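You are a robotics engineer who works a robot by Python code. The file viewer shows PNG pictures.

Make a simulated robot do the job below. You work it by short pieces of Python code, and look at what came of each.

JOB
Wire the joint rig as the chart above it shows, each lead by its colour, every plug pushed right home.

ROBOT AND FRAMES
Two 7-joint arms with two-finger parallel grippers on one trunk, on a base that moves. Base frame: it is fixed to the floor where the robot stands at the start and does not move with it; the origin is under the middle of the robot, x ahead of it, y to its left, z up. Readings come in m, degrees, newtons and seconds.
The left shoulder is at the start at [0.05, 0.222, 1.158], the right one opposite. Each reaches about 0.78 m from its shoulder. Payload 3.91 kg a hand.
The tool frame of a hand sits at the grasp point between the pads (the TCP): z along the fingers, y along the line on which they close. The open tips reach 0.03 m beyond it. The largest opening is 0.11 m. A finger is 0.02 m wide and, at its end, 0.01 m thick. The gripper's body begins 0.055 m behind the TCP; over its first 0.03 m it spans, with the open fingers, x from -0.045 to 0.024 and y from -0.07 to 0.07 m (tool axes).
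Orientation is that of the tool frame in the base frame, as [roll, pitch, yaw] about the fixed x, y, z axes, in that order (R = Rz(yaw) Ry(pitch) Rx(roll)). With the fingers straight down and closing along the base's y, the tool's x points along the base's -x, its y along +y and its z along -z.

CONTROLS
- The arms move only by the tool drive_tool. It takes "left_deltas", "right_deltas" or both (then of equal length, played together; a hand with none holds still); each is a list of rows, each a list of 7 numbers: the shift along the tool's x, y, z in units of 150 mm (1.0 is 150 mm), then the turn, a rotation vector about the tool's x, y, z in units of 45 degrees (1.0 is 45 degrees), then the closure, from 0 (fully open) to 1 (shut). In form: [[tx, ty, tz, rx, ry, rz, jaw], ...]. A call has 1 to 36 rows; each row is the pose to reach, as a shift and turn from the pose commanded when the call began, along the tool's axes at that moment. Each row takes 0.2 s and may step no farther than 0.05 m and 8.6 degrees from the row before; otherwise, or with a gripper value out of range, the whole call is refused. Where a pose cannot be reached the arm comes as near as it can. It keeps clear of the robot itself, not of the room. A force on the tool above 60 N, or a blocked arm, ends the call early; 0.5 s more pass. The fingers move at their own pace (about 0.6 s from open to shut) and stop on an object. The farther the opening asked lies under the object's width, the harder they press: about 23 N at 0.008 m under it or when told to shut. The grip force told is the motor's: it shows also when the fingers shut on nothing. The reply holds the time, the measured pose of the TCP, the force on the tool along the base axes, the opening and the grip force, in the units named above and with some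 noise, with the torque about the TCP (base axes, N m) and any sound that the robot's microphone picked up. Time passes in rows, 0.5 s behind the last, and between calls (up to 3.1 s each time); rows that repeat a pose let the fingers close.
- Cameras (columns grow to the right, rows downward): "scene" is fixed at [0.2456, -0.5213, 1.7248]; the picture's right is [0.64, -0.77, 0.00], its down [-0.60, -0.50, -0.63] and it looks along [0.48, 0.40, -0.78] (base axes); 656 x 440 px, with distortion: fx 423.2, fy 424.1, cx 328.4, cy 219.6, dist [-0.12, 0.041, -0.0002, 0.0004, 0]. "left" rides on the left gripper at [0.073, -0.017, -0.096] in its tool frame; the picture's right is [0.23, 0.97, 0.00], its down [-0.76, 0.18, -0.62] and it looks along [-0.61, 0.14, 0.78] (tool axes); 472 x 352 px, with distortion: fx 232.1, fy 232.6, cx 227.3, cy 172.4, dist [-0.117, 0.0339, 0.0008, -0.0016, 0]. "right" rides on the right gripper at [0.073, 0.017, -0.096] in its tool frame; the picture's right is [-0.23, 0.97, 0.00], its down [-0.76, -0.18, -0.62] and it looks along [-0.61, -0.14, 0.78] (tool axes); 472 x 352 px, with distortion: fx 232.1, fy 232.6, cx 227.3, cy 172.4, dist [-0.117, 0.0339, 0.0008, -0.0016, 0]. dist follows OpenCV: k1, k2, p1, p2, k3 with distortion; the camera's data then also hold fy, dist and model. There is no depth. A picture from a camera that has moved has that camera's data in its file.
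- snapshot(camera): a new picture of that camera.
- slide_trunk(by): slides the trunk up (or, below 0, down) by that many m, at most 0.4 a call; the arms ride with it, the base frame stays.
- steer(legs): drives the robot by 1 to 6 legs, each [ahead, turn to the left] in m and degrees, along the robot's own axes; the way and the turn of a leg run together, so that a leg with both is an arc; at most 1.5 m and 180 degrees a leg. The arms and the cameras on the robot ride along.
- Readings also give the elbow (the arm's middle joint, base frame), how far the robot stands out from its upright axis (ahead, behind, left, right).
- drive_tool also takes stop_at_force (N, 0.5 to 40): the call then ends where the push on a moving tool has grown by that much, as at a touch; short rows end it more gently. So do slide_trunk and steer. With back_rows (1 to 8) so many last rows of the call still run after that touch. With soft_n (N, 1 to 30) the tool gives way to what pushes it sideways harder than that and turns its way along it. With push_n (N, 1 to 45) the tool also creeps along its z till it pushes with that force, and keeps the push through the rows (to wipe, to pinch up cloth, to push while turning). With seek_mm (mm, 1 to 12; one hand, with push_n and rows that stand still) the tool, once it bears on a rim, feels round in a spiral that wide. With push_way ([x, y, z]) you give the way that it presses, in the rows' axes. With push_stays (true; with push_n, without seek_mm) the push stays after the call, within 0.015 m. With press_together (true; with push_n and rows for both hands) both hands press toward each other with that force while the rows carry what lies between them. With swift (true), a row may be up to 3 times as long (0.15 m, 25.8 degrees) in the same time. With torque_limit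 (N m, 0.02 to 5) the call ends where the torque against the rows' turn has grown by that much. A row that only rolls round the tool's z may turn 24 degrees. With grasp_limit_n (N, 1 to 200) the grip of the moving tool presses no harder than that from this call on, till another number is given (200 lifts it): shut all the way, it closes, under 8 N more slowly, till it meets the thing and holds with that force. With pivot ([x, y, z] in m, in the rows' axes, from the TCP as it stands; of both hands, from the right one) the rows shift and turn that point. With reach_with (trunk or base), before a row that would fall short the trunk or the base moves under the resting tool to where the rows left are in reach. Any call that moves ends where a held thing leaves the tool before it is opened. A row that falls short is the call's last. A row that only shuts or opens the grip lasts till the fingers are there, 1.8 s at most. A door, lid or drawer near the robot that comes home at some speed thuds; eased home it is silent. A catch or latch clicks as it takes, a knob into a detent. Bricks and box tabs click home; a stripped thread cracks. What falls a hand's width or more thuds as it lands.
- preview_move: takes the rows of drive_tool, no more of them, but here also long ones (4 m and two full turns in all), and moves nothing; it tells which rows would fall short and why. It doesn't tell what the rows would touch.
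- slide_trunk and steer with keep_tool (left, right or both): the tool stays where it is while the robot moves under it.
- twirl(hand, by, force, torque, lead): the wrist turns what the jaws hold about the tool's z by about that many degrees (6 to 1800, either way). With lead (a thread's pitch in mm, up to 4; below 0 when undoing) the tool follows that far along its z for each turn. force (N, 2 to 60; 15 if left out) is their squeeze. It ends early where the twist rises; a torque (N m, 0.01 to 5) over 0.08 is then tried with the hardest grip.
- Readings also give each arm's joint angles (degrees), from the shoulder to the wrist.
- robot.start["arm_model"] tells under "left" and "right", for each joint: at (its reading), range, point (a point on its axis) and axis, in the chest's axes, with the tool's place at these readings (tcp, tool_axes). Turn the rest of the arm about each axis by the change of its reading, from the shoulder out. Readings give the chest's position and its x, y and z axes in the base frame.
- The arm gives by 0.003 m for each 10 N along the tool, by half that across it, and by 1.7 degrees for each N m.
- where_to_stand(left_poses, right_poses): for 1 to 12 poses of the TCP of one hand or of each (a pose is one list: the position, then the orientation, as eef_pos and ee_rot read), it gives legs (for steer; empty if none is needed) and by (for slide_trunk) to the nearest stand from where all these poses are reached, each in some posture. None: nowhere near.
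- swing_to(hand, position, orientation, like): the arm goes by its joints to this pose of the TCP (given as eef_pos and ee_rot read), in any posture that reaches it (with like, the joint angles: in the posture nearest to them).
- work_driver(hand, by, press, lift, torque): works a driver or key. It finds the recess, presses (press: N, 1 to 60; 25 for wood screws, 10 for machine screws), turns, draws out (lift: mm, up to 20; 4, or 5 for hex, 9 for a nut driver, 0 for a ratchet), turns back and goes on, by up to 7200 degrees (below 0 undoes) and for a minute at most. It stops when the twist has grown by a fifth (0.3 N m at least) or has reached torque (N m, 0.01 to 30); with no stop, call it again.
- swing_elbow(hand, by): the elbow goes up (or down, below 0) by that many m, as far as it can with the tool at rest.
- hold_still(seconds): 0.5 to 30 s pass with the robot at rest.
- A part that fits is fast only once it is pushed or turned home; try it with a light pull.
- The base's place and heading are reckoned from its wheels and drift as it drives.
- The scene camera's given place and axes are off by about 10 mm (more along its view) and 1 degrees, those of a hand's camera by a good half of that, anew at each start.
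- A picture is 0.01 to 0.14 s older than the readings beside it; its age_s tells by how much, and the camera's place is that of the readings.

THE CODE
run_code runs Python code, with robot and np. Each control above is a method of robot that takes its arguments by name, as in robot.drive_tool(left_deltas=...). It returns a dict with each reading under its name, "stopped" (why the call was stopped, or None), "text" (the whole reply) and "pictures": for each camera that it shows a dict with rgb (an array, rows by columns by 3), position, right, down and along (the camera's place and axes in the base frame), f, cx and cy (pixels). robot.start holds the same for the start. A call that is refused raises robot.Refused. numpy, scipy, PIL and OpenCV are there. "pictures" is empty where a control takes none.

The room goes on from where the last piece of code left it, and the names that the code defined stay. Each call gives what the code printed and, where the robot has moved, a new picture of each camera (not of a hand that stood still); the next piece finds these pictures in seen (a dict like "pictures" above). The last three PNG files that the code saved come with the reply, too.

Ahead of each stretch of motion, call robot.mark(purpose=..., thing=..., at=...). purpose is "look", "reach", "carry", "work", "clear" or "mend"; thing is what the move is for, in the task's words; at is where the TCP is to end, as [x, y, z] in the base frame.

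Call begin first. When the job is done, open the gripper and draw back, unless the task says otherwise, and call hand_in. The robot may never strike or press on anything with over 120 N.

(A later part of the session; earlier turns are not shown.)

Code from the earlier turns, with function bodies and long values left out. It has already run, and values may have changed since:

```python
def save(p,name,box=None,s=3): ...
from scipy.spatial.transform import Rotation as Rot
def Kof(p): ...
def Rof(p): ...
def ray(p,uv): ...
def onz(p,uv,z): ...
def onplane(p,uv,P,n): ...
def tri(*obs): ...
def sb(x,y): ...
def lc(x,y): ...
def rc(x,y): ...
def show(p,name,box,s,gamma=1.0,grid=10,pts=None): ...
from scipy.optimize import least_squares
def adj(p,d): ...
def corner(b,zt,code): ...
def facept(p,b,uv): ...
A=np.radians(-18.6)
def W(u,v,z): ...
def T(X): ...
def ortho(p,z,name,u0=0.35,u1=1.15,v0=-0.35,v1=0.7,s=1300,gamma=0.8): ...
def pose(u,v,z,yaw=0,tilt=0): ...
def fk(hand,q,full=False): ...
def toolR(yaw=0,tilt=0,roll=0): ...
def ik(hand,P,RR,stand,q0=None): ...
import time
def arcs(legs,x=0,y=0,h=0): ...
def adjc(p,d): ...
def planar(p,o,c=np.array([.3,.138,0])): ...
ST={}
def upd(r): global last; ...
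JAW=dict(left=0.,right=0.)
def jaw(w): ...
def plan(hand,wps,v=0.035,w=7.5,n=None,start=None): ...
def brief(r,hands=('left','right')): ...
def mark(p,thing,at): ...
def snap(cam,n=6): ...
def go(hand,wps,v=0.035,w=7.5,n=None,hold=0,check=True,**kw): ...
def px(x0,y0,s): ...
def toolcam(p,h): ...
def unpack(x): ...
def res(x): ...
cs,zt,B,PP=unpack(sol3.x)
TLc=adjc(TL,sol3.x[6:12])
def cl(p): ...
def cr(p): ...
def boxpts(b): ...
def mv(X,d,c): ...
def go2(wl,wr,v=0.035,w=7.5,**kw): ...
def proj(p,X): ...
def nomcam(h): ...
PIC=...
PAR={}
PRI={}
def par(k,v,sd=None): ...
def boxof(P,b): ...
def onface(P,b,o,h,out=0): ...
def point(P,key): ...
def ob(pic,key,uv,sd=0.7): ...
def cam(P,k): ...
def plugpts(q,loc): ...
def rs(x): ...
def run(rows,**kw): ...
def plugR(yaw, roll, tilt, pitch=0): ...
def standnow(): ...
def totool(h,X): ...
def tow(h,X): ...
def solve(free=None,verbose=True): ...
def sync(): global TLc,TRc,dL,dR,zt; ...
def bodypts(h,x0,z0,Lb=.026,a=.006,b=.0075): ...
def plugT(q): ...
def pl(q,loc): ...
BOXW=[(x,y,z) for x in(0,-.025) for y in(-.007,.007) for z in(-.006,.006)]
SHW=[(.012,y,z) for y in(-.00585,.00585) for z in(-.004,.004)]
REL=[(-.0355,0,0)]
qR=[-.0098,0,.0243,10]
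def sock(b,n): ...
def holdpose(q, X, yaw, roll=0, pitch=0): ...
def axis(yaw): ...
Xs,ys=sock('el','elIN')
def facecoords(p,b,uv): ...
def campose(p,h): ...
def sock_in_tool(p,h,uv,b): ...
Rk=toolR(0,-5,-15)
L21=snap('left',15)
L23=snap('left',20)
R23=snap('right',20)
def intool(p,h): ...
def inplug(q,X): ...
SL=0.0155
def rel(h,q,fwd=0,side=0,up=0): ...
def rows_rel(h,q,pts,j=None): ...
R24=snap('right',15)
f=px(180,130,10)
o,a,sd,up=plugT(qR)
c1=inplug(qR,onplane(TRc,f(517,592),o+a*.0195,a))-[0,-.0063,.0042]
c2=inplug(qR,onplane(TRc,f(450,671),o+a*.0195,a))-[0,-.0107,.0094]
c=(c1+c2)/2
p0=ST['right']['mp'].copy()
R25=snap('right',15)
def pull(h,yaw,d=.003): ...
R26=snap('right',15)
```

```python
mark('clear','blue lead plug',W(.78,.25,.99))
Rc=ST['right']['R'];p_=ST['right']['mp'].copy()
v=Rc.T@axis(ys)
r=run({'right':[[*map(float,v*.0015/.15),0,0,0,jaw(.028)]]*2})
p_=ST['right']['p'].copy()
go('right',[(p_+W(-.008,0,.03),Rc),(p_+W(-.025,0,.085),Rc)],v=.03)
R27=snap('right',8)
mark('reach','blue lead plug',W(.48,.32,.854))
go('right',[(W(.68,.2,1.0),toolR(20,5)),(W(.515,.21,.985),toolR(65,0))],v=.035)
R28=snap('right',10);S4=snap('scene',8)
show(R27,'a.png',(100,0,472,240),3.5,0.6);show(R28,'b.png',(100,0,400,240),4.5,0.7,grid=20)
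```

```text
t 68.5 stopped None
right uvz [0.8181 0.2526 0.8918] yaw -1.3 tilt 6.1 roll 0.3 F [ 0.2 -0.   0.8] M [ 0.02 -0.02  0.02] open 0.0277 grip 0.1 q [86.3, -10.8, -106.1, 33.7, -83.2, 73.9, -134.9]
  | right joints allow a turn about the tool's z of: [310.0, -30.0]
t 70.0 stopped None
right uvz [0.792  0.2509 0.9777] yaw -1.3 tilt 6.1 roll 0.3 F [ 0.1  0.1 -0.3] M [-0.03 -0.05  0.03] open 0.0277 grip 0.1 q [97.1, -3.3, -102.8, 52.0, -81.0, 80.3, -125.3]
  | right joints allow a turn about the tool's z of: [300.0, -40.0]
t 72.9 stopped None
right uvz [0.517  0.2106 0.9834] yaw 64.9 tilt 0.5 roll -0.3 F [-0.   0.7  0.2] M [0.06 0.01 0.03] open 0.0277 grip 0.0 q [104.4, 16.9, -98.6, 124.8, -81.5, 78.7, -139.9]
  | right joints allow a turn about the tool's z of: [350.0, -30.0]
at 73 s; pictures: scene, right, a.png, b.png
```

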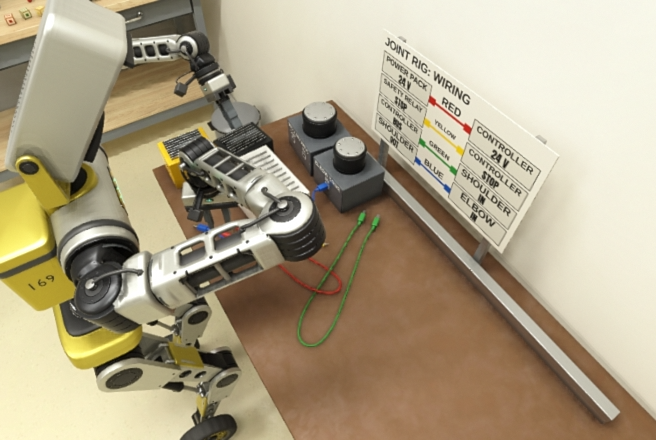

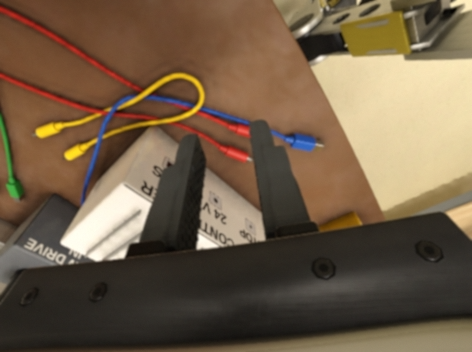

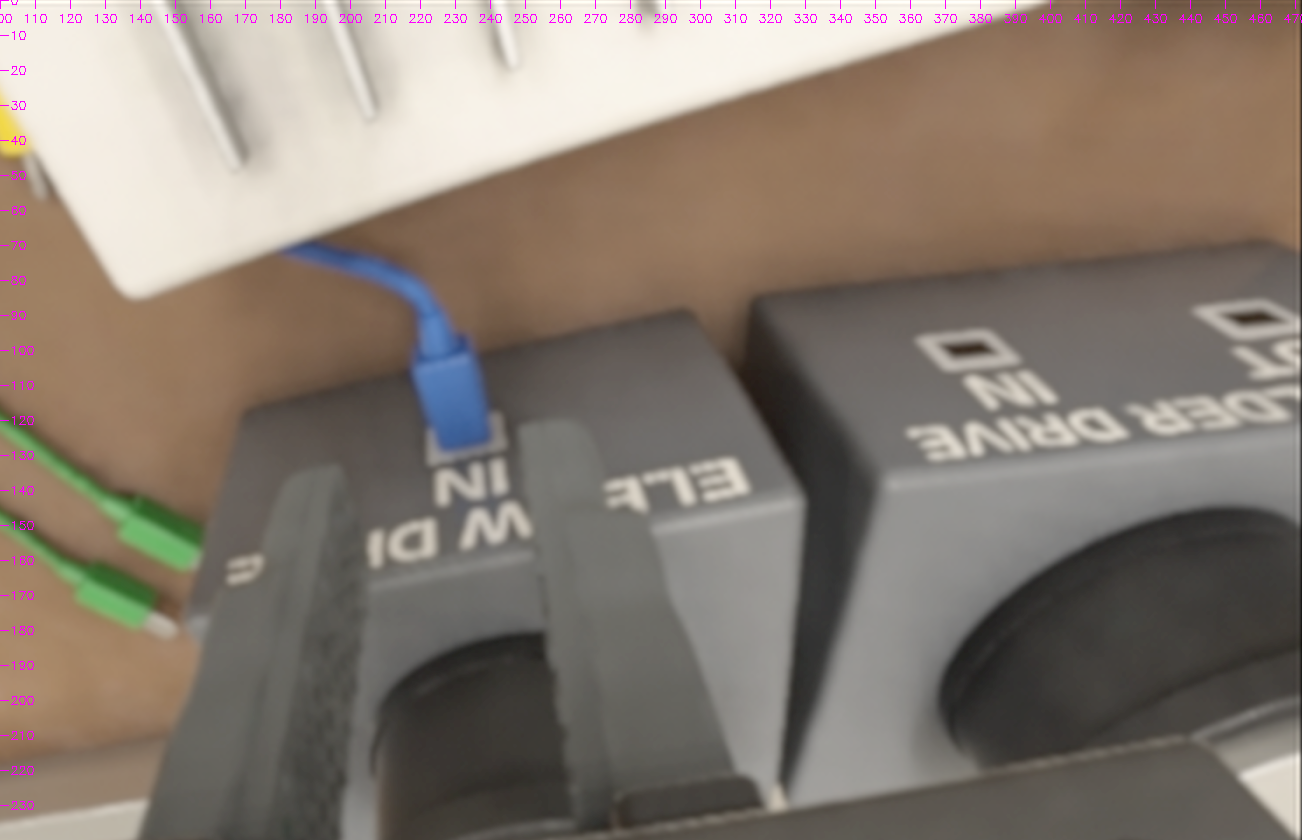

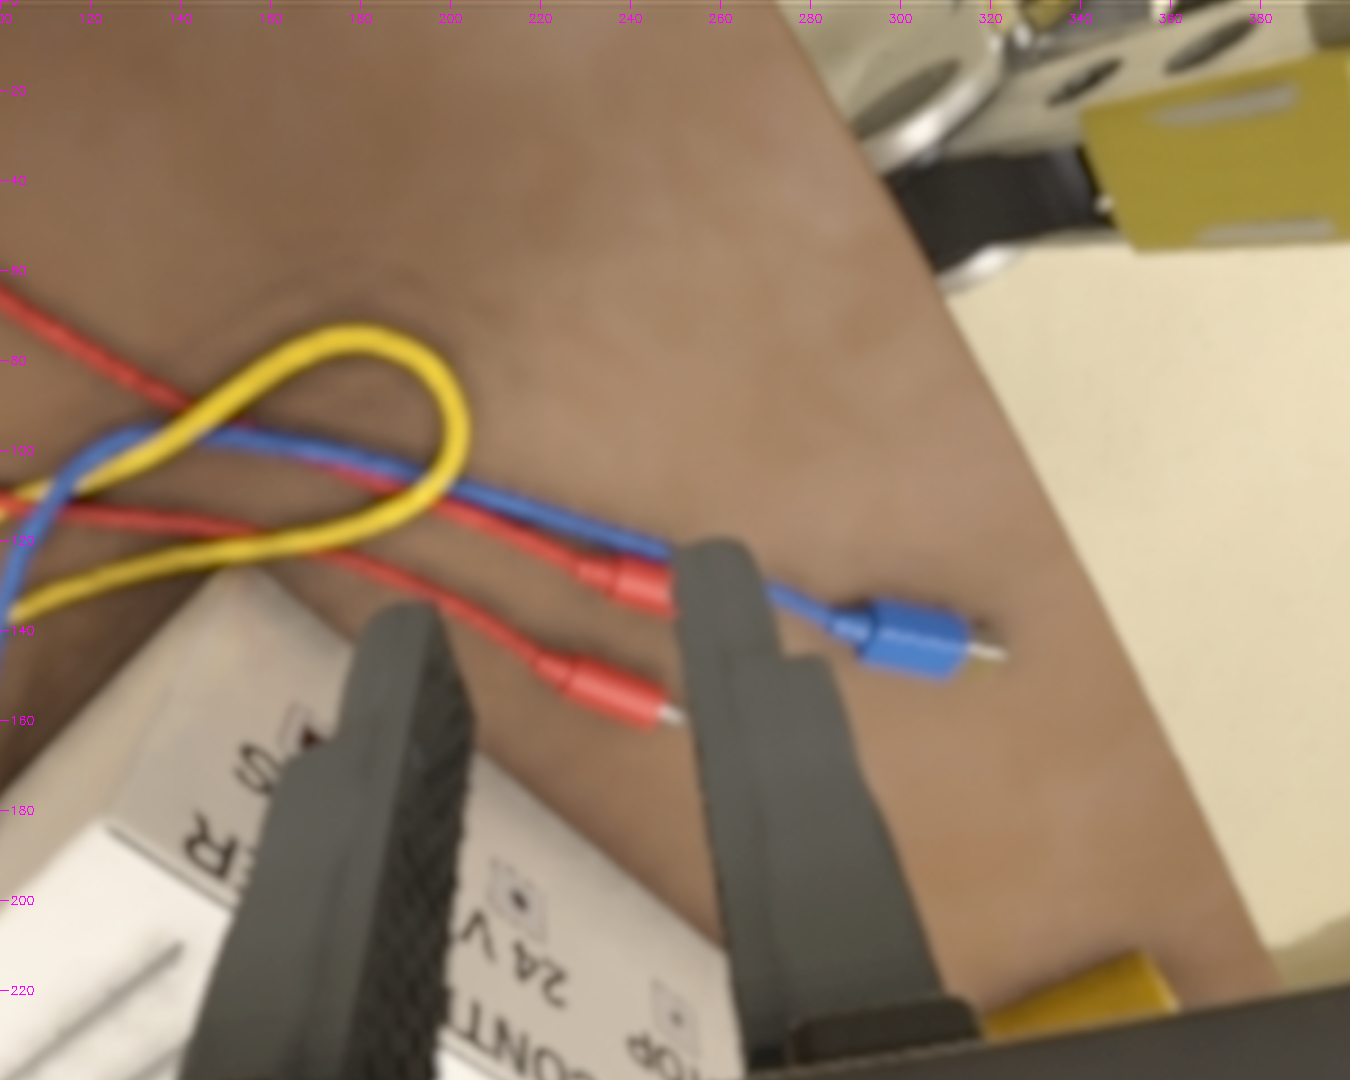

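```python
R28=snap('right',25)
show(R28,'a.png',(275,120,335,165),20,0.7,grid=5)
show(S4,'b.png',(180,205,240,250),20,0.7,grid=5)
p=cr(R28);f=px(100,0,4.5)
for n,uv in dict(b_rear=(868,632),b_front=(962,648),b_tip=(1005,656),r1_rear=(615,580),r2_rear=(570,675),r2_front=(658,708),loop=(400,345),yx=(440,490)).items(): print(n,T(onz(p,f(*uv),zt+.007)))
for uv in[(518,900),(676,1018),(310,738)]: print(T(onz(p,f(*uv),zt+.045)))
```

```text
b_rear [0.4969 0.3165 0.8296]
b_front [0.4786 0.3369 0.8296]
b_tip [0.4701 0.3468 0.8296]
r1_rear [0.5411 0.2623 0.8296]
r2_rear [0.5684 0.2781 0.8296]
r2_front [0.5559 0.302  0.8296]
loop [0.5429 0.1847 0.8296]
yx [0.5596 0.2162 0.8296]
[0.6096 0.3073 0.8676]
[0.6052 0.3773 0.8676]
[0.6131 0.2334 0.8676]
at 73 s; pictures: a.png, b.png
```

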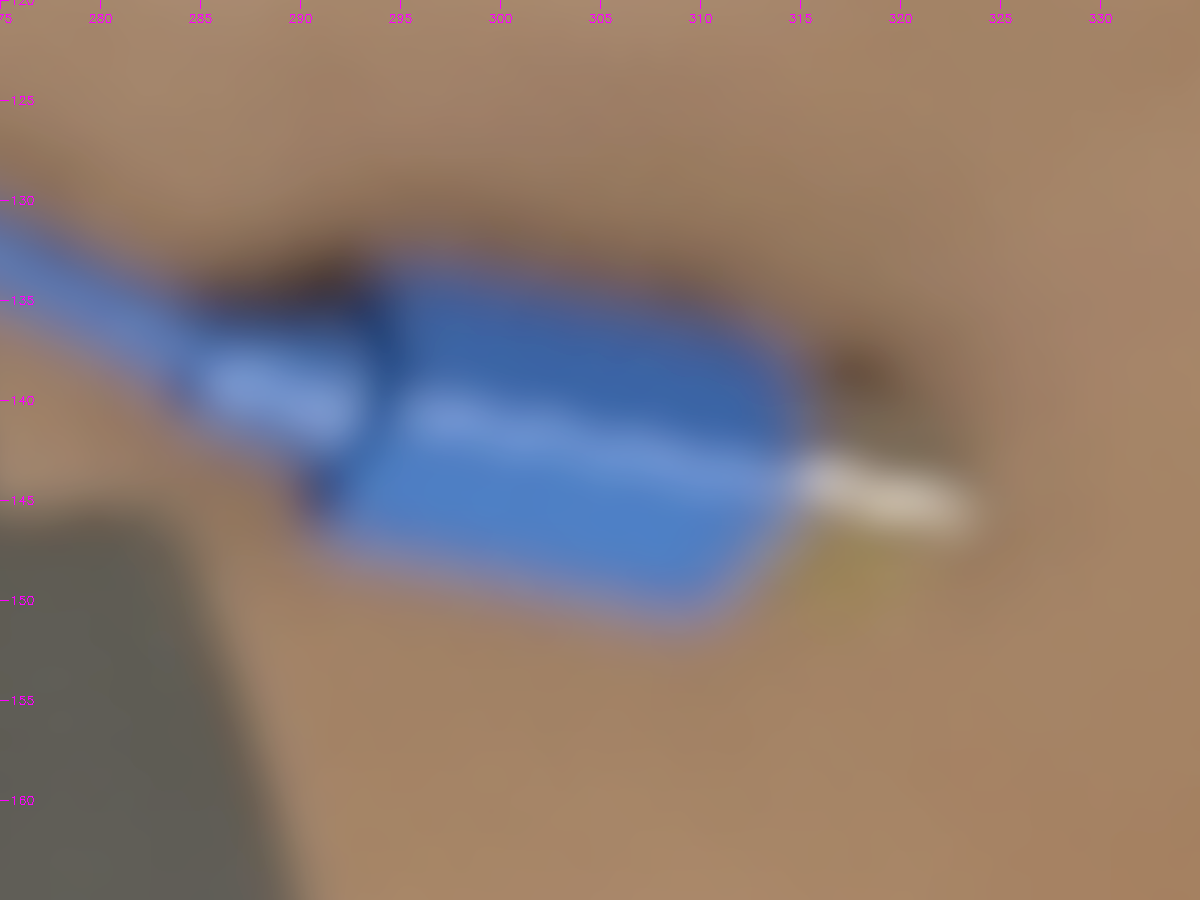

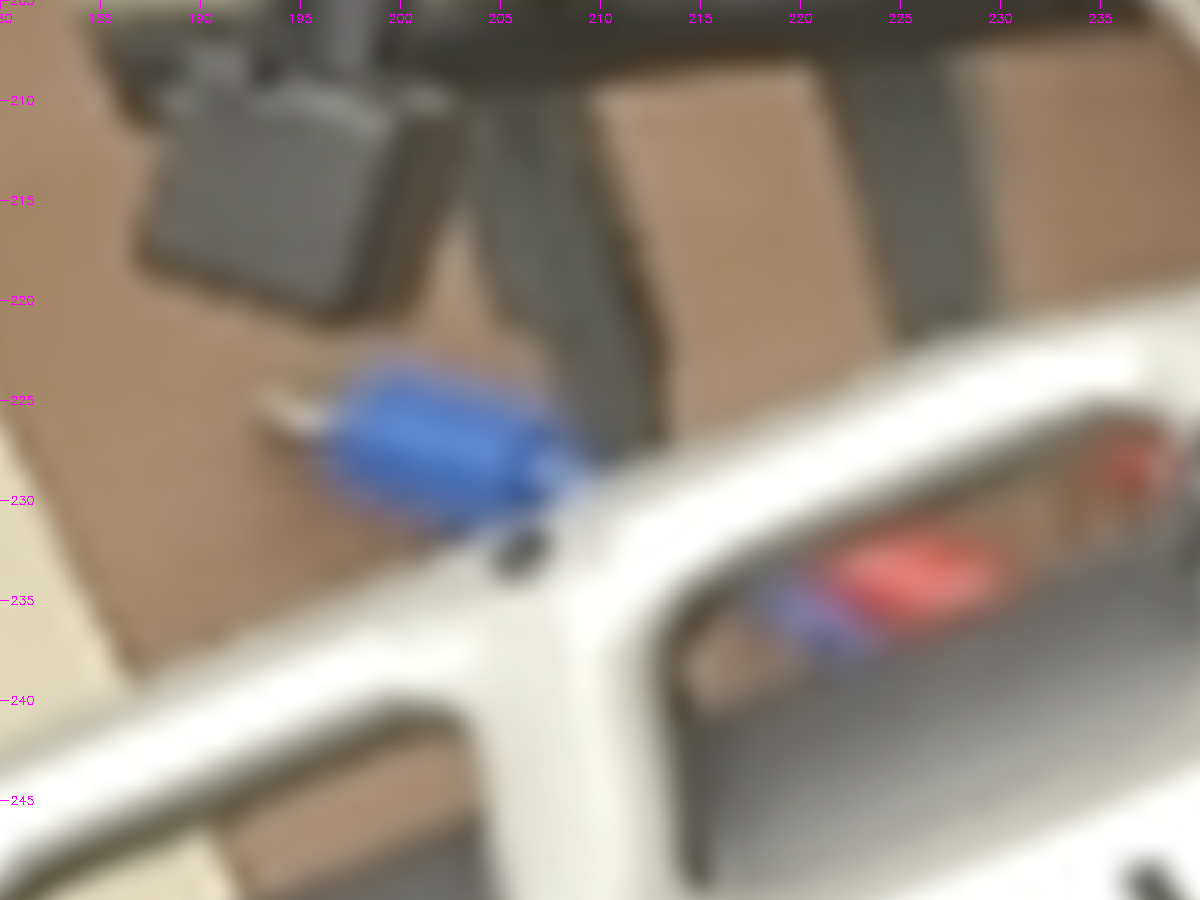

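```python
FL=np.diag([-1.,-1,1])
yb=132.; Fb=W(.4786,.3369,zt+.008)
Rg=plugR(yb,8,0)@FL
pg=Fb-Rg@np.array([-.0083,0,.024])
mark('reach','blue lead plug',pg)
go('right',[(W(.49,.29,.96),toolR(0,0)),(pg-Rg[:,2]*.04,Rg,jaw(.026))],v=.03,w=8)
R29=snap('right',15)
show(R29,'a.png',(150,50,310,190),8,0.7)
```

```text
t 76.8 stopped None
right uvz [0.4785 0.3489 0.8938] yaw -48.1 tilt 0.1 roll -8.1 F [-0.5 -0.4 -0.2] M [-0.01 -0.01  0.  ] open 0.027 grip 0.0 q [98.6, -17.9, -109.9, 94.6, -75.1, 70.5, -26.2]
  | right joints allow a turn about the tool's z of: [200.0, -140.0]
at 77 s; pictures: scene, right, a.png
```

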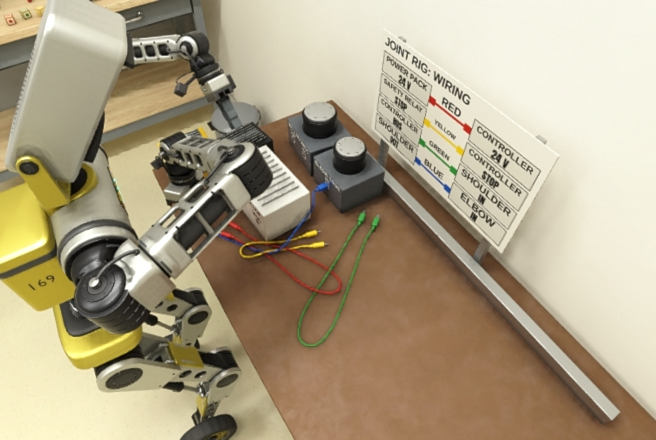

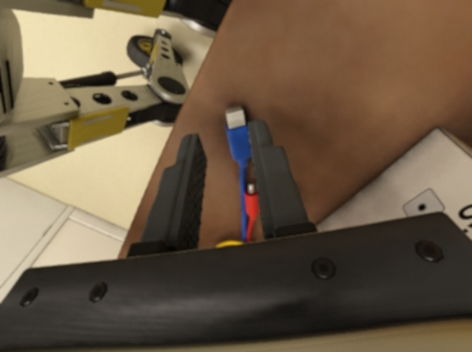

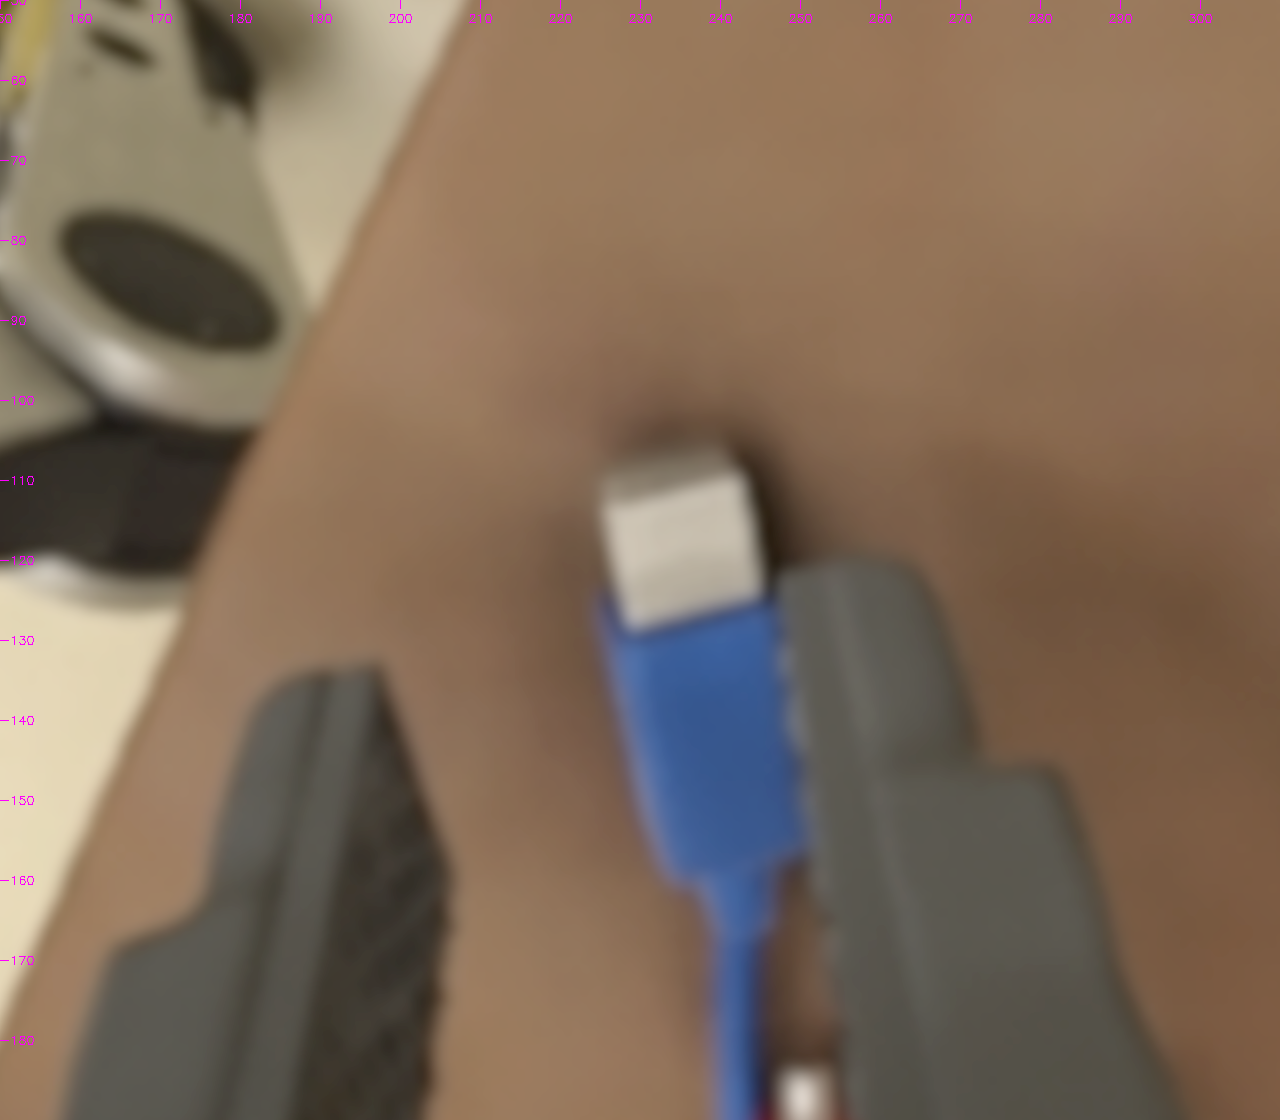

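```python
def plugW(q,loc):
    # q: u,v,z of body front, yaw, roll, pitch (deg); loc: along, left (wide), up (narrow)
    Rm=(Rot.from_euler('z',np.degrees(A)+q[3],degrees=True)*Rot.from_euler('y',-q[5],degrees=True)*Rot.from_euler('x',q[4],degrees=True)).as_matrix()
    return np.array(loc)@Rm.T+W(*q[:3])
f=px(150,50,8);g=px(275,120,20)
o29=[((.0135,.0058,.004),(603,503)),((.0135,-.0058,.004),(745,468)),((0,.0058,.004),(628,637)),((0,-.0058,.004),(768,600)),((.0135,-.0058,-.004),(718,438)),((-.025,.0065,.0055),(668,885))]
o28=[((-.0245,.0065,.0055),(405,400)),((0,.0065,.0055),(800,480)),((-.0245,.0067,-.0057),(375,245)),((0,.0067,-.0057),(745,305)),((-.0245,-.0067,.0057),(310,530)),((0,-.0067,.0057),(700,640)),((.0135,.0058,.004),(975,515))]
def rs(x):
    r=[(proj(cr(R29),plugW(x,[o[0] for o in o29]))-[f(*o[1]) for o in o29]).ravel(),(proj(cr(R28),plugW(x,[o[0] for o in o28]))+x[6:8]-[g(*o[1]) for o in o28]).ravel(),x[6:8]/1.5,[(x[2]-zt-.008)/.001,x[5]/5]]
    return np.concatenate(r)
s=least_squares(rs,[.4786,.3369,zt+.008,132,0,0,0,0]);print(s.x,s.fun.round(1))
BOXB=[(x,y,z) for x in(0,-.025) for y in(-.007,.007) for z in(-.006,.006)]
show(R29,'a.png',(205,90,275,175),12,0.7,pts=proj(cr(R29),plugW(s.x,BOXB+[(.0135,y,z) for y in(-.0058,.0058) for z in(-.004,.004)])))
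show(R28,'b.png',(275,120,335,165),16,0.7,grid=5,pts=proj(cr(R28),plugW(s.x,BOXB))+s.x[6:8])
```

```text
[  0.4801   0.34     0.8294 128.985   16.6097  -0.1918  -2.7835  -2.3722] [ 0.1 -0.3 -0.7  0.2  0.5  0.6 -0.9  1.4  0.3 -0.4  0.6 -0.6  0.6 -0.1 -0.6 -0.1  1.   0.6  0.7  1.7  0.5  0.5 -1.  -1.3 -0.  -0.2 -1.9 -1.6 -1.2
 -0. ]
at 77 s; pictures: a.png, b.png
```

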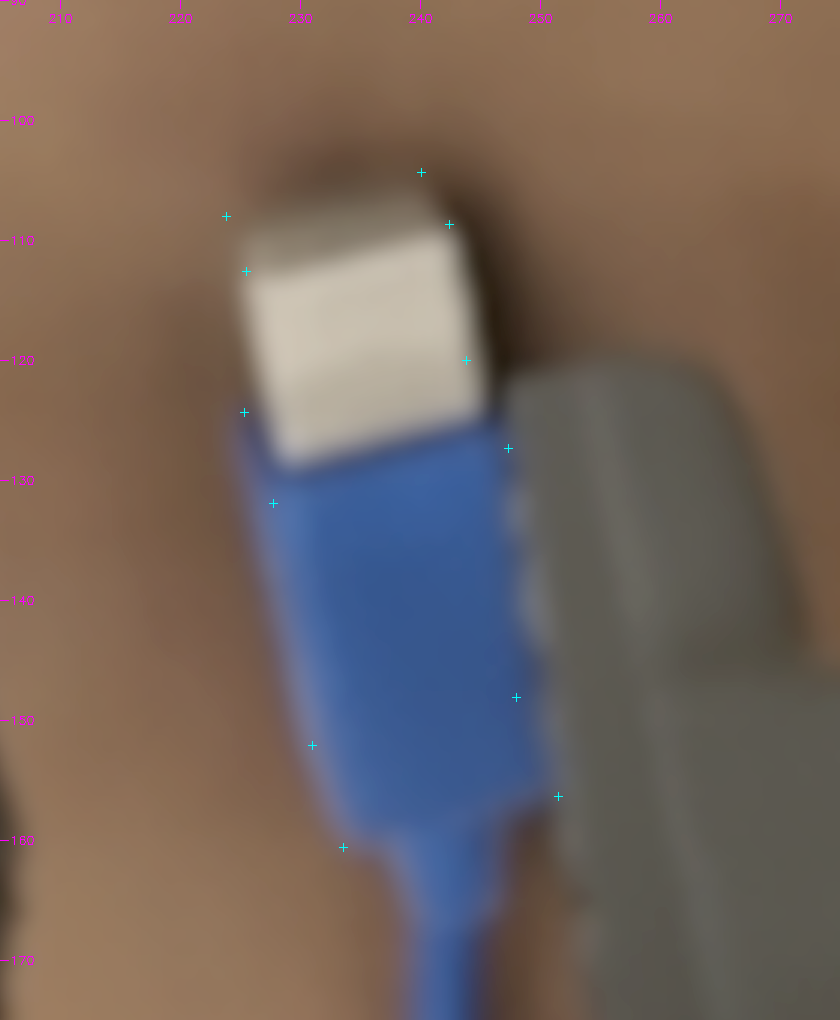

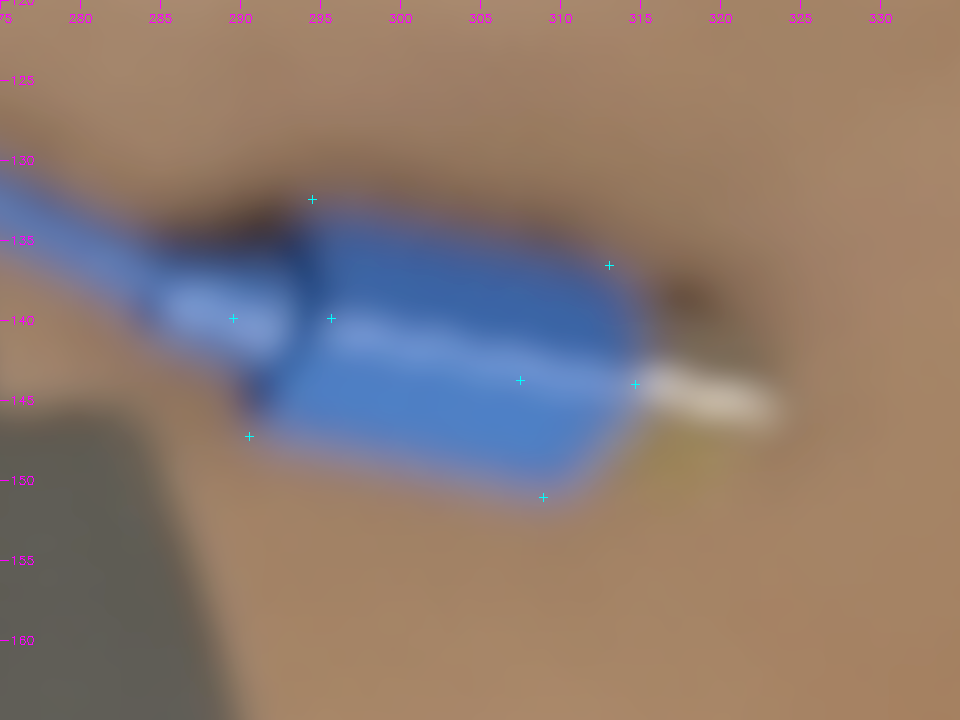

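```python
qb1=s.x[:6].copy()
S5=snap('scene',15)
show(S5,'a.png',(200,200,350,300),10,0.7)
f=px(100,0,4.5)
cS=cam(PAR,'S'); cS=dict(cS); 
loop=[(200,410),(270,360),(350,335),(430,365),(460,430),(425,495),(340,530),(200,552)]
for z in(0.003,0.02,0.04): print(z,[tuple(T(onz(cr(R28),f(*uv),zt+z))[:2].round(3)) for uv in loop[::2]],proj(cS,[onz(cr(R28),f(*uv),zt+z) for uv in loop[::2]]).round(1).tolist())
q0=[90,20,-105,110,-100,70,20]
for pos,y,ro,ti in[((.488,.33,.856),129,12,8),((.47,.2,.875),140,10,0),((.48,.10,.88),130,10,-10),((.48,.10,.88),100,0,-10),((.5,.08,.9),90,0,-15)]:
    print(pos,y,*ik('left',W(*pos),plugR(y,ro,ti),standnow(),q0))
```

```text
0.003 [(np.float64(0.592), np.float64(0.166)), (np.float64(0.551), np.float64(0.176)), (np.float64(0.547), np.float64(0.209)), (np.float64(0.588), np.float64(0.209))] [[264.1, 254.5], [248.1, 258.5], [241.0, 250.2], [255.3, 243.2]]
0.02 [(np.float64(0.583), np.float64(0.165)), (np.float64(0.546), np.float64(0.175)), (np.float64(0.541), np.float64(0.205)), (np.float64(0.58), np.float64(0.205))] [[260.5, 252.5], [245.4, 256.3], [238.7, 248.5], [252.2, 241.9]]
0.04 [(np.float64(0.573), np.float64(0.164)), (np.float64(0.539), np.float64(0.173)), (np.float64(0.535), np.float64(0.2)), (np.float64(0.57), np.float64(0.201))] [[256.1, 250.1], [242.1, 253.6], [236.0, 246.4], [248.5, 240.2]]
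(0.488, 0.33, 0.856) 129 [  85.   37. -112.  129.  -94.   71.   40.] 0.0 [0.55 0.61 1.13]
(0.47, 0.2, 0.875) 140 [  81.   13. -103.  124. -103.   73.   73.] 0.0 [0.59 0.49 1.11]
(0.48, 0.1, 0.88) 130 [  79.   -2. -101.  110. -109.   71.   67.] 0.0 [0.59 0.41 1.1 ]
(0.48, 0.1, 0.88) 100 [  84.   -6. -104.  109. -106.   72.   39.] 0.0 [0.59 0.39 1.12]
(0.5, 0.08, 0.9) 90 [  86.   -5. -101.  106. -103.   67.   24.] 0.0 [0.59 0.4  1.13]
at 77 s; pictures: a.png
```

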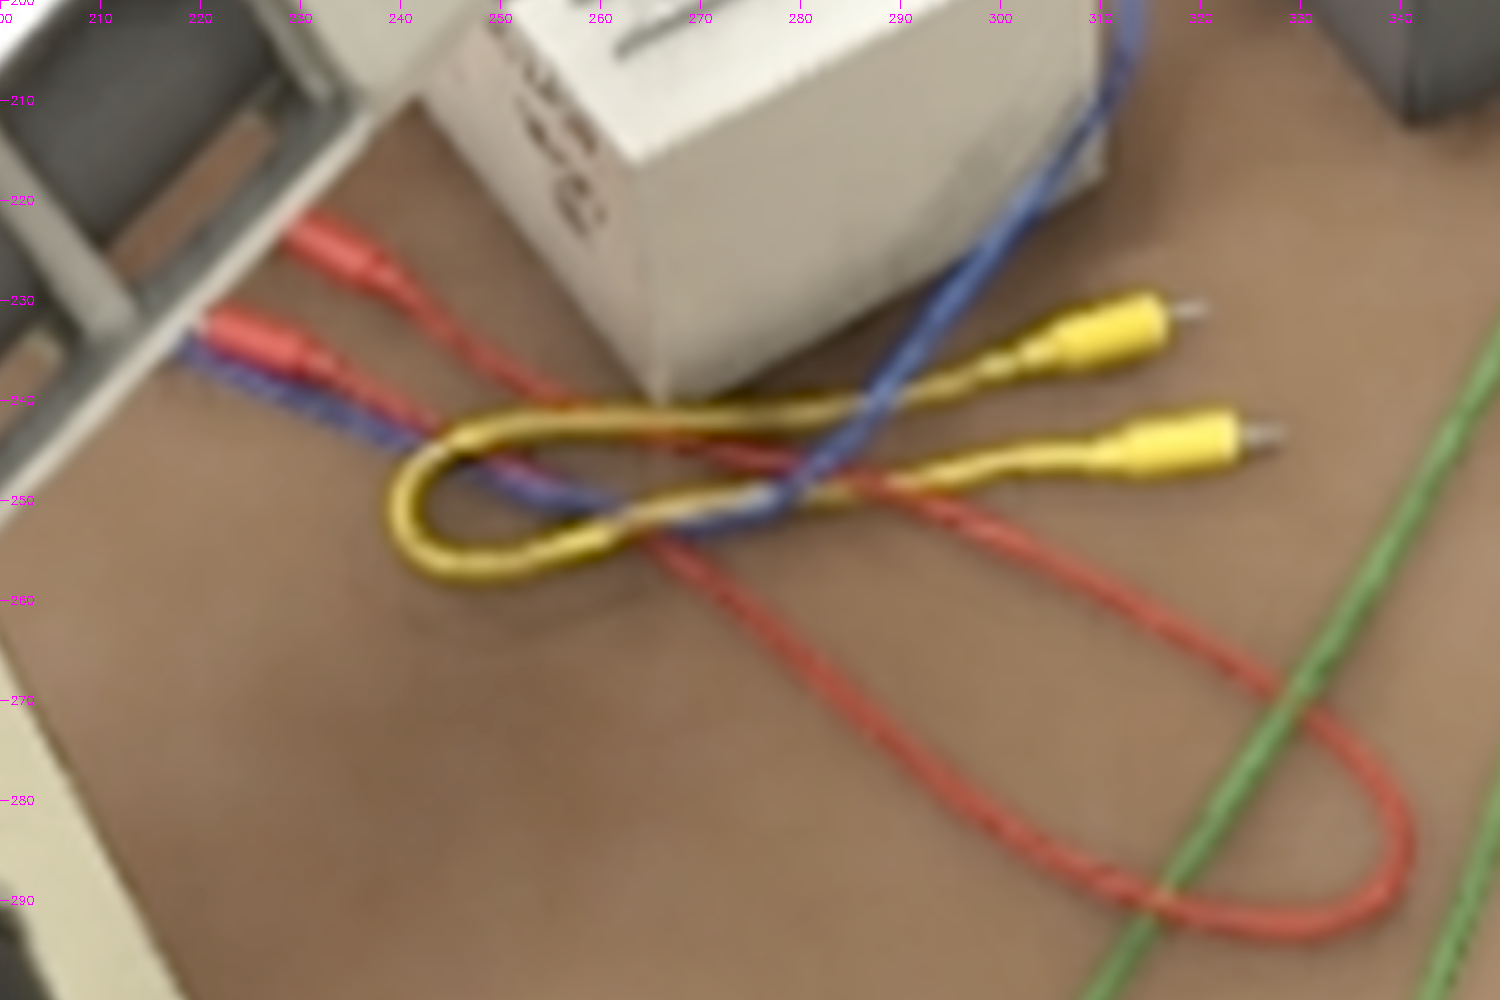

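```python
def grippose(F,yaw,roll,tilt,zax,back=.013,pitch=0):
    # F: front of the plug's body; the fingers' middle lies 'back' behind it, the plug's axis at tool z=zax
    Rm=plugR(yaw,roll,tilt,pitch); return F-axis(yaw)*back-Rm@np.array([.0028,0,zax]),Rm
Fb=W(qb1[0],qb1[1],zt+.0078)
pg,Rg=grippose(Fb,129.5,12,8,.0253)
mark('reach','blue lead plug',pg)
pr=ST['right']['p']
r=go2([(W(.63,.43,1.05),plugR(25,-15,8)),(W(.54,.37,.97),plugR(95,5,8)),(pg-Rg[:,2]*.035,Rg,jaw(.024))],[(pr+W(.01,-.03,.05),ST['right']['R']),(W(.52,.05,1.0),toolR(-25,0)),(W(.52,-.17,1.03),toolR(0,0))],v=.035,w=8)
L30=snap('left',12)
show(L30,'a.png',(180,50,310,180),9,0.7,pts=proj(cl(L30),plugW(qb1,BOXB)))
```

```text
t 81.3 stopped None
left uvz [0.5012 0.3338 0.8908] yaw 127.8 tilt 8.0 roll 12.0 F [-0.  -0.2 -0.8] M [-0.03  0.01 -0.02] open 0.0243 grip 0.1 q [80.8, 40.6, -99.5, 128.9, -90.8, 81.2, 37.6]
right uvz [ 0.5193 -0.1718  1.0281] yaw 0.1 tilt -0.4 roll 0.1 F [0.2 0.3 1. ] M [0.03 0.05 0.  ] open 0.027 grip 0.0 q [120.2, 96.9, -104.7, 126.6, -83.4, 104.6, -150.2]
  | left joints allow a turn about the tool's z of: [210.0, -130.0]
  | right joints allow a turn about the tool's z of: [320.0, -20.0]
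at 81 s; pictures: scene, right, left, a.png
```

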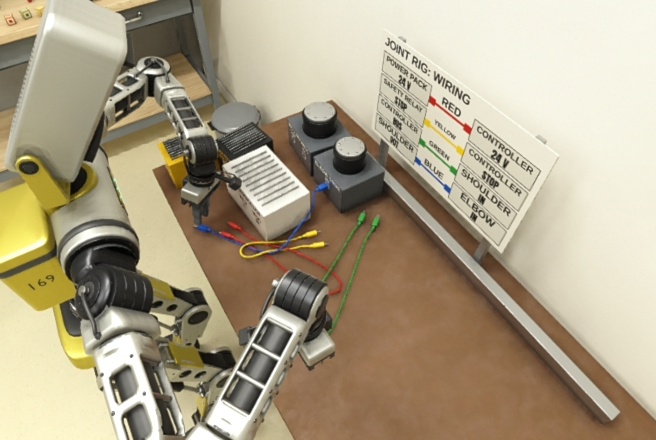

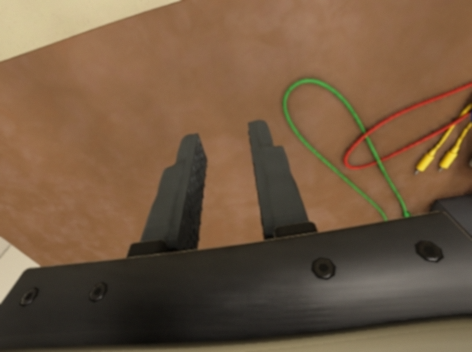

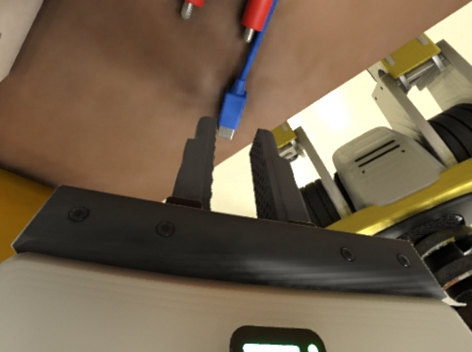

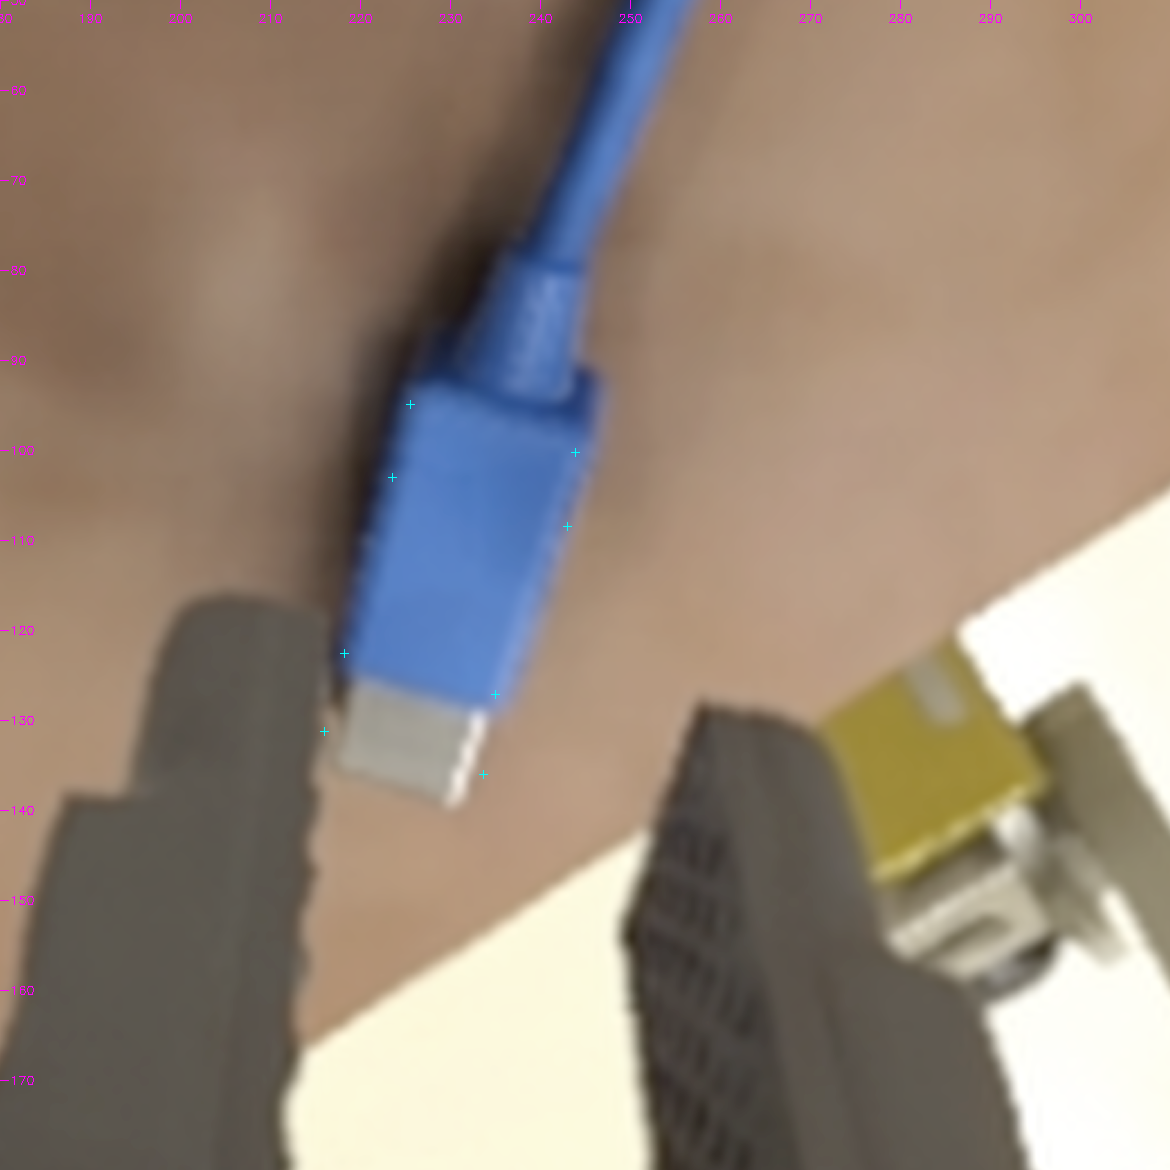

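```python
_point=point
def point(P,key):
    if key[0]=='g':
        q=P['pl_'+key[1]]; return plugW(q,[key[2]])[0]
    return _point(P,key)
for k in('R28','R29'): PIC[k]=(globals()[k],'R',1)
PIC['L30']=(L30,'L',1);PIC['R27']=(R27,'R',1);PIC['L21']=(L21,'L',1);PIC['R23']=(R23,'R',1);PIC['L23']=(L23,'L',1)
par('pl_b1',qb1,[1,1,1,100,100,3]);PRI['pl_b1'][0][5]=0
f=px(150,50,8);g=px(275,120,20);h_=px(180,50,9)
for loc,uv in o29: ob('R29',('g','b1',loc),f(*uv),.8)
for loc,uv in o28: ob('R28',('g','b1',loc),g(*uv),.8)
o30=[((.0135,-.0058,.004),(335,765)),((.0135,.0058,.004),(455,810)),((-.025,-.0065,.0055),(412,385)),((-.025,.0065,.0055),(585,428)),((-.025,.0067,-.0057),(603,372)),((0,.0065,.0055),(497,714)),((0,-.0065,.0055),(345,672))]
for loc,uv in o30: ob('L30',('g','b1',loc),h_(*uv),.8)
f=px(100,0,3.5);ob('R27',('s','sh2','shIN'),f(965,350),.5);ob('R27',('s','sh2','shOUT'),f(1252,319),.7)
for b,c,uv in[('el','bfr',(245,410)),('el','bfl',(692,308)),('el','tfl',(806,497)),('sh2','bfr',(752,296)),('sh2','tfr',(878,487))]: ob('R27',('c',b,c),f(*uv),1.5)
ob('L21',('s','el','elIN'),px(50,70,10)(735,795),.4);ob('L23',('s','el','elIN'),px(50,100,10)(725,746),.4);ob('R23',('s','el','elIN'),px(100,60,5)(958,524),.4)
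par('pos_ctrl2',np.r_[W(.617,.197,0)[:2],A+np.radians(3.5)])
f=px(100,0,4.5)
for n,uv in(('V24',(518,900)),('STOP',(676,1018))): ob('R28',('s','ctrl2',n),f(*uv),.4)
ob('R28',('c','ctrl2','bfr'),f(243,562),1.5);ob('R28',('c','ctrl2','tfr'),f(100,822),1.5);ob('R28',('c','relay','bfr'),f(1142,950),1.5)
ob('R29',('s','ctrl2','STOP'),(422.3,204.5),1.0);ob('R27',('c','ctrl2','tbr'),px(100,0,3.5)(130,305),3);ob('L23',('c','ctrl2','tbl'),px(0,0,3)(1285,638),4)
PIC['S5']=(S5,'S',0);f=px(200,200,10)
for c,uv in(('tfr',(640,165)),('bfr',(665,410)),('bbr',(1105,178))): ob('S5',('c','ctrl2',c),f(*uv),1)
for k in PAR:
    if k.startswith('n_'): PRI[k]=(np.zeros(6),np.array([.0009]*3+[.003]*3))
t0=time.time();SD=solve();print(time.time()-t0)
for k in('mL','mR','zt','fing','hs','pl_b1'): print(k,PAR[k],SD[k])
for k in ['el','sh2','pack2','ctrl2','relay']: print(k,T([*PAR['pos_'+k][:2],0]),np.degrees(PAR['pos_'+k][2]-A))
```

```text
rms 0.5056670005905388
29.139031171798706
mL [-0.0037  0.002  -0.0012 -0.0027  0.0024 -0.0061] [0.0006 0.0011 0.0009 0.0032 0.0032 0.0025]
mR [ 0.0004 -0.0032  0.01   -0.0062  0.0008  0.0004] [0.0006 0.0011 0.0011 0.0028 0.0029 0.0025]
zt [0.8225] [0.0014]
fing [0.0093 0.0277 0.0016] [0.0003 0.0012 0.0008]
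hs [0.0454] [0.0008]
pl_b1 [  0.4823   0.3368   0.8276 129.1754  18.4692   0.1433] [0.0007 0.0008 0.0015 0.7711 2.3851 1.3601]
el [0.8356 0.1759 0.    ] -0.8683621801655976
sh2 [0.838  0.3414 0.    ] -6.260348054026471
pack2 [0.6396 0.4303 0.    ] 8.716835271904849
ctrl2 [0.6179 0.1991 0.    ] 3.684406961630344
relay [0.4811 0.5069 0.    ] -0.24473825779886257
at 81 s; pictures: none, as the robot has not moved
```

```python
def grippose(F,yaw,roll,tilt,zax,back=.013,pitch=0):
    Rm=plugR(yaw,roll,tilt,pitch); return F-axis(yaw)*back-Rm@np.array([PAR['fing'][2],0,zax]),Rm
def worldcam(h):
    # the hand's camera at the pose that the hand is believed to be commanded to
    N_=TLc if h=='left' else TRc; P_,Rm=ST[h]['p'],ST[h]['R']; q=dict(N_); q['position']=P_+Rm@N_['position']
    for k in('right','down','along'): q[k]=Rm@N_[k]
    return q
def fitplug(c,ob_,x0,z,free_roll=False):
    def rs(x): return np.r_[(proj(c,plugW([x[0],x[1],z,x[2],x[3],0],[o[0] for o in ob_]))-[o[1] for o in ob_]).ravel(),(x[3]-x0[3])/(10 if free_roll else .1)]
    s=least_squares(rs,x0); print('fit',s.x,s.fun.round(1)); return s.x
x=fitplug(worldcam('left'),[(l,h_(*uv)) for l,uv in o30],[.482,.337,129,18],zt+.0068)
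pg,Rg=grippose(W(x[0],x[1],zt+.0068),x[2],13,8,.0248)
print(T(pg))
r=go('left',[(pg-Rg[:,2]*.012,Rg),(pg,Rg)],v=.012,stop_at_force=4)
L31=snap('left',12)
show(L31,'a.png',(180,70,310,200),9,0.7)
```

```text
fit [  0.4832   0.3379 129.9009  18.0023] [-0.7  1.3  0.2  0.2  0.4  0.4 -0.2  1.  -0.6 -0.1  0.4 -1.5  0.4 -1.4  0. ]
[0.497  0.33   0.8534]
t 83.6 stopped stopped in row 6 (left hand): the force on the tool changed by as much as was asked; the commanded pose now lies on the row's line, as far along as the tool got
left uvz [0.4977 0.3294 0.8554] yaw 128.2 tilt 7.5 roll 12.8 F [-0.4 -0.7  0.8] M [ 0.   -0.01  0.01] open 0.0243 grip 0.2 q [76.2, 39.9, -102.2, 126.5, -96.2, 77.8, 36.9]
  | left joints allow a turn about the tool's z of: [210.0, -130.0]
  | stopped in row 6 (left hand): the force on the tool changed by as much as was asked; the commanded pose now lies on the row's line, as far along as the tool got
at 84 s; pictures: scene, left, a.png
```

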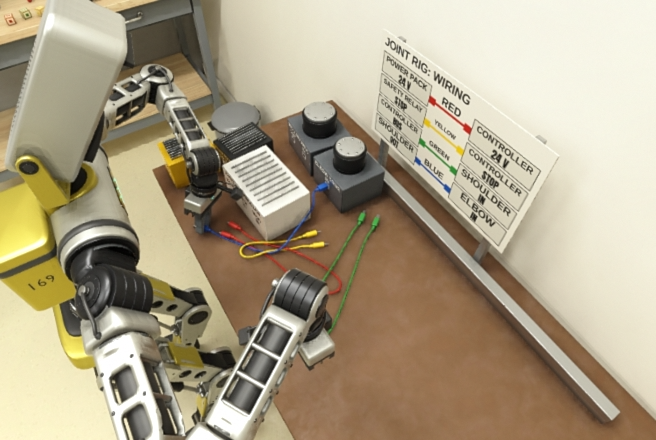

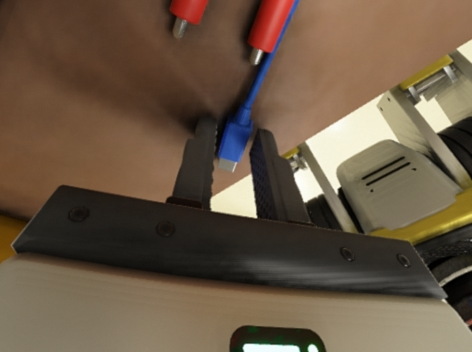

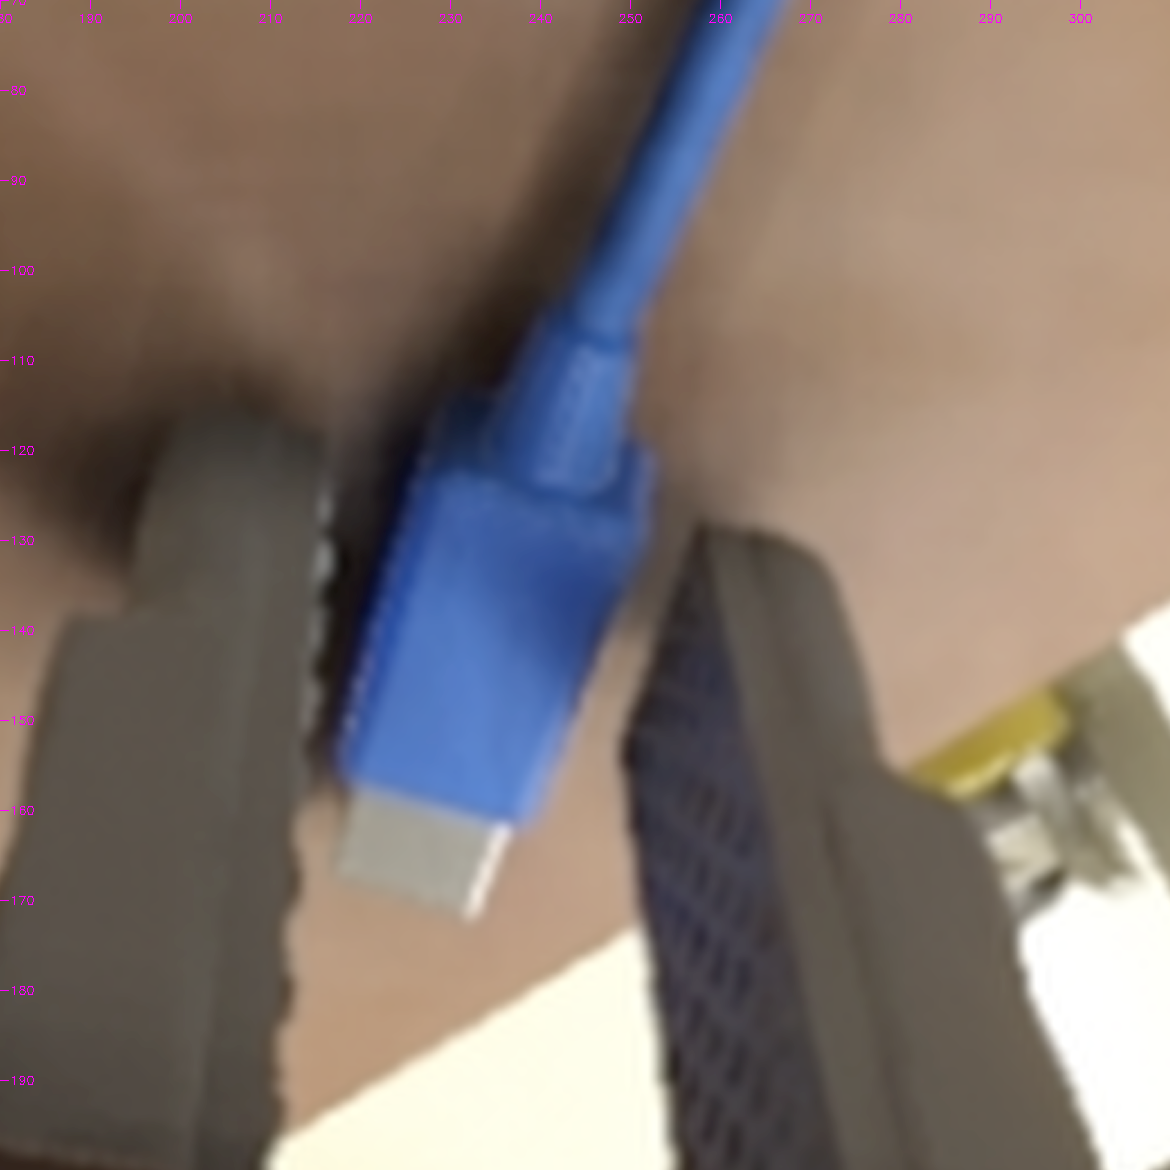

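```python
r=run({'left':[[0,0,0,0,0,0,jaw(.018)],[0,0,.001/.15,0,0,0,1.0],[0,0,.001/.15,0,0,0,1.0]]})
L32=snap('left',12)
qL=[-.0112,0,.0272,8]
show(L32,'a.png',(190,80,290,200),10,0.7,pts=proj(TLc,pl(qL,BOXW+[(.0135,y,.004) for y in(-.0058,.0058)]+REL)))
```

```text
t 84.6 stopped None
left uvz [0.4978 0.3293 0.8552] yaw 128.2 tilt 7.6 roll 12.8 F [0.2 0.1 1.5] M [0.04 0.03 0.01] open 0.0141 grip 23.4 q [76.2, 39.9, -102.2, 126.5, -96.2, 77.8, 36.9]
  | left joints allow a turn about the tool's z of: [210.0, -130.0]
at 85 s; pictures: scene, left, a.png
```

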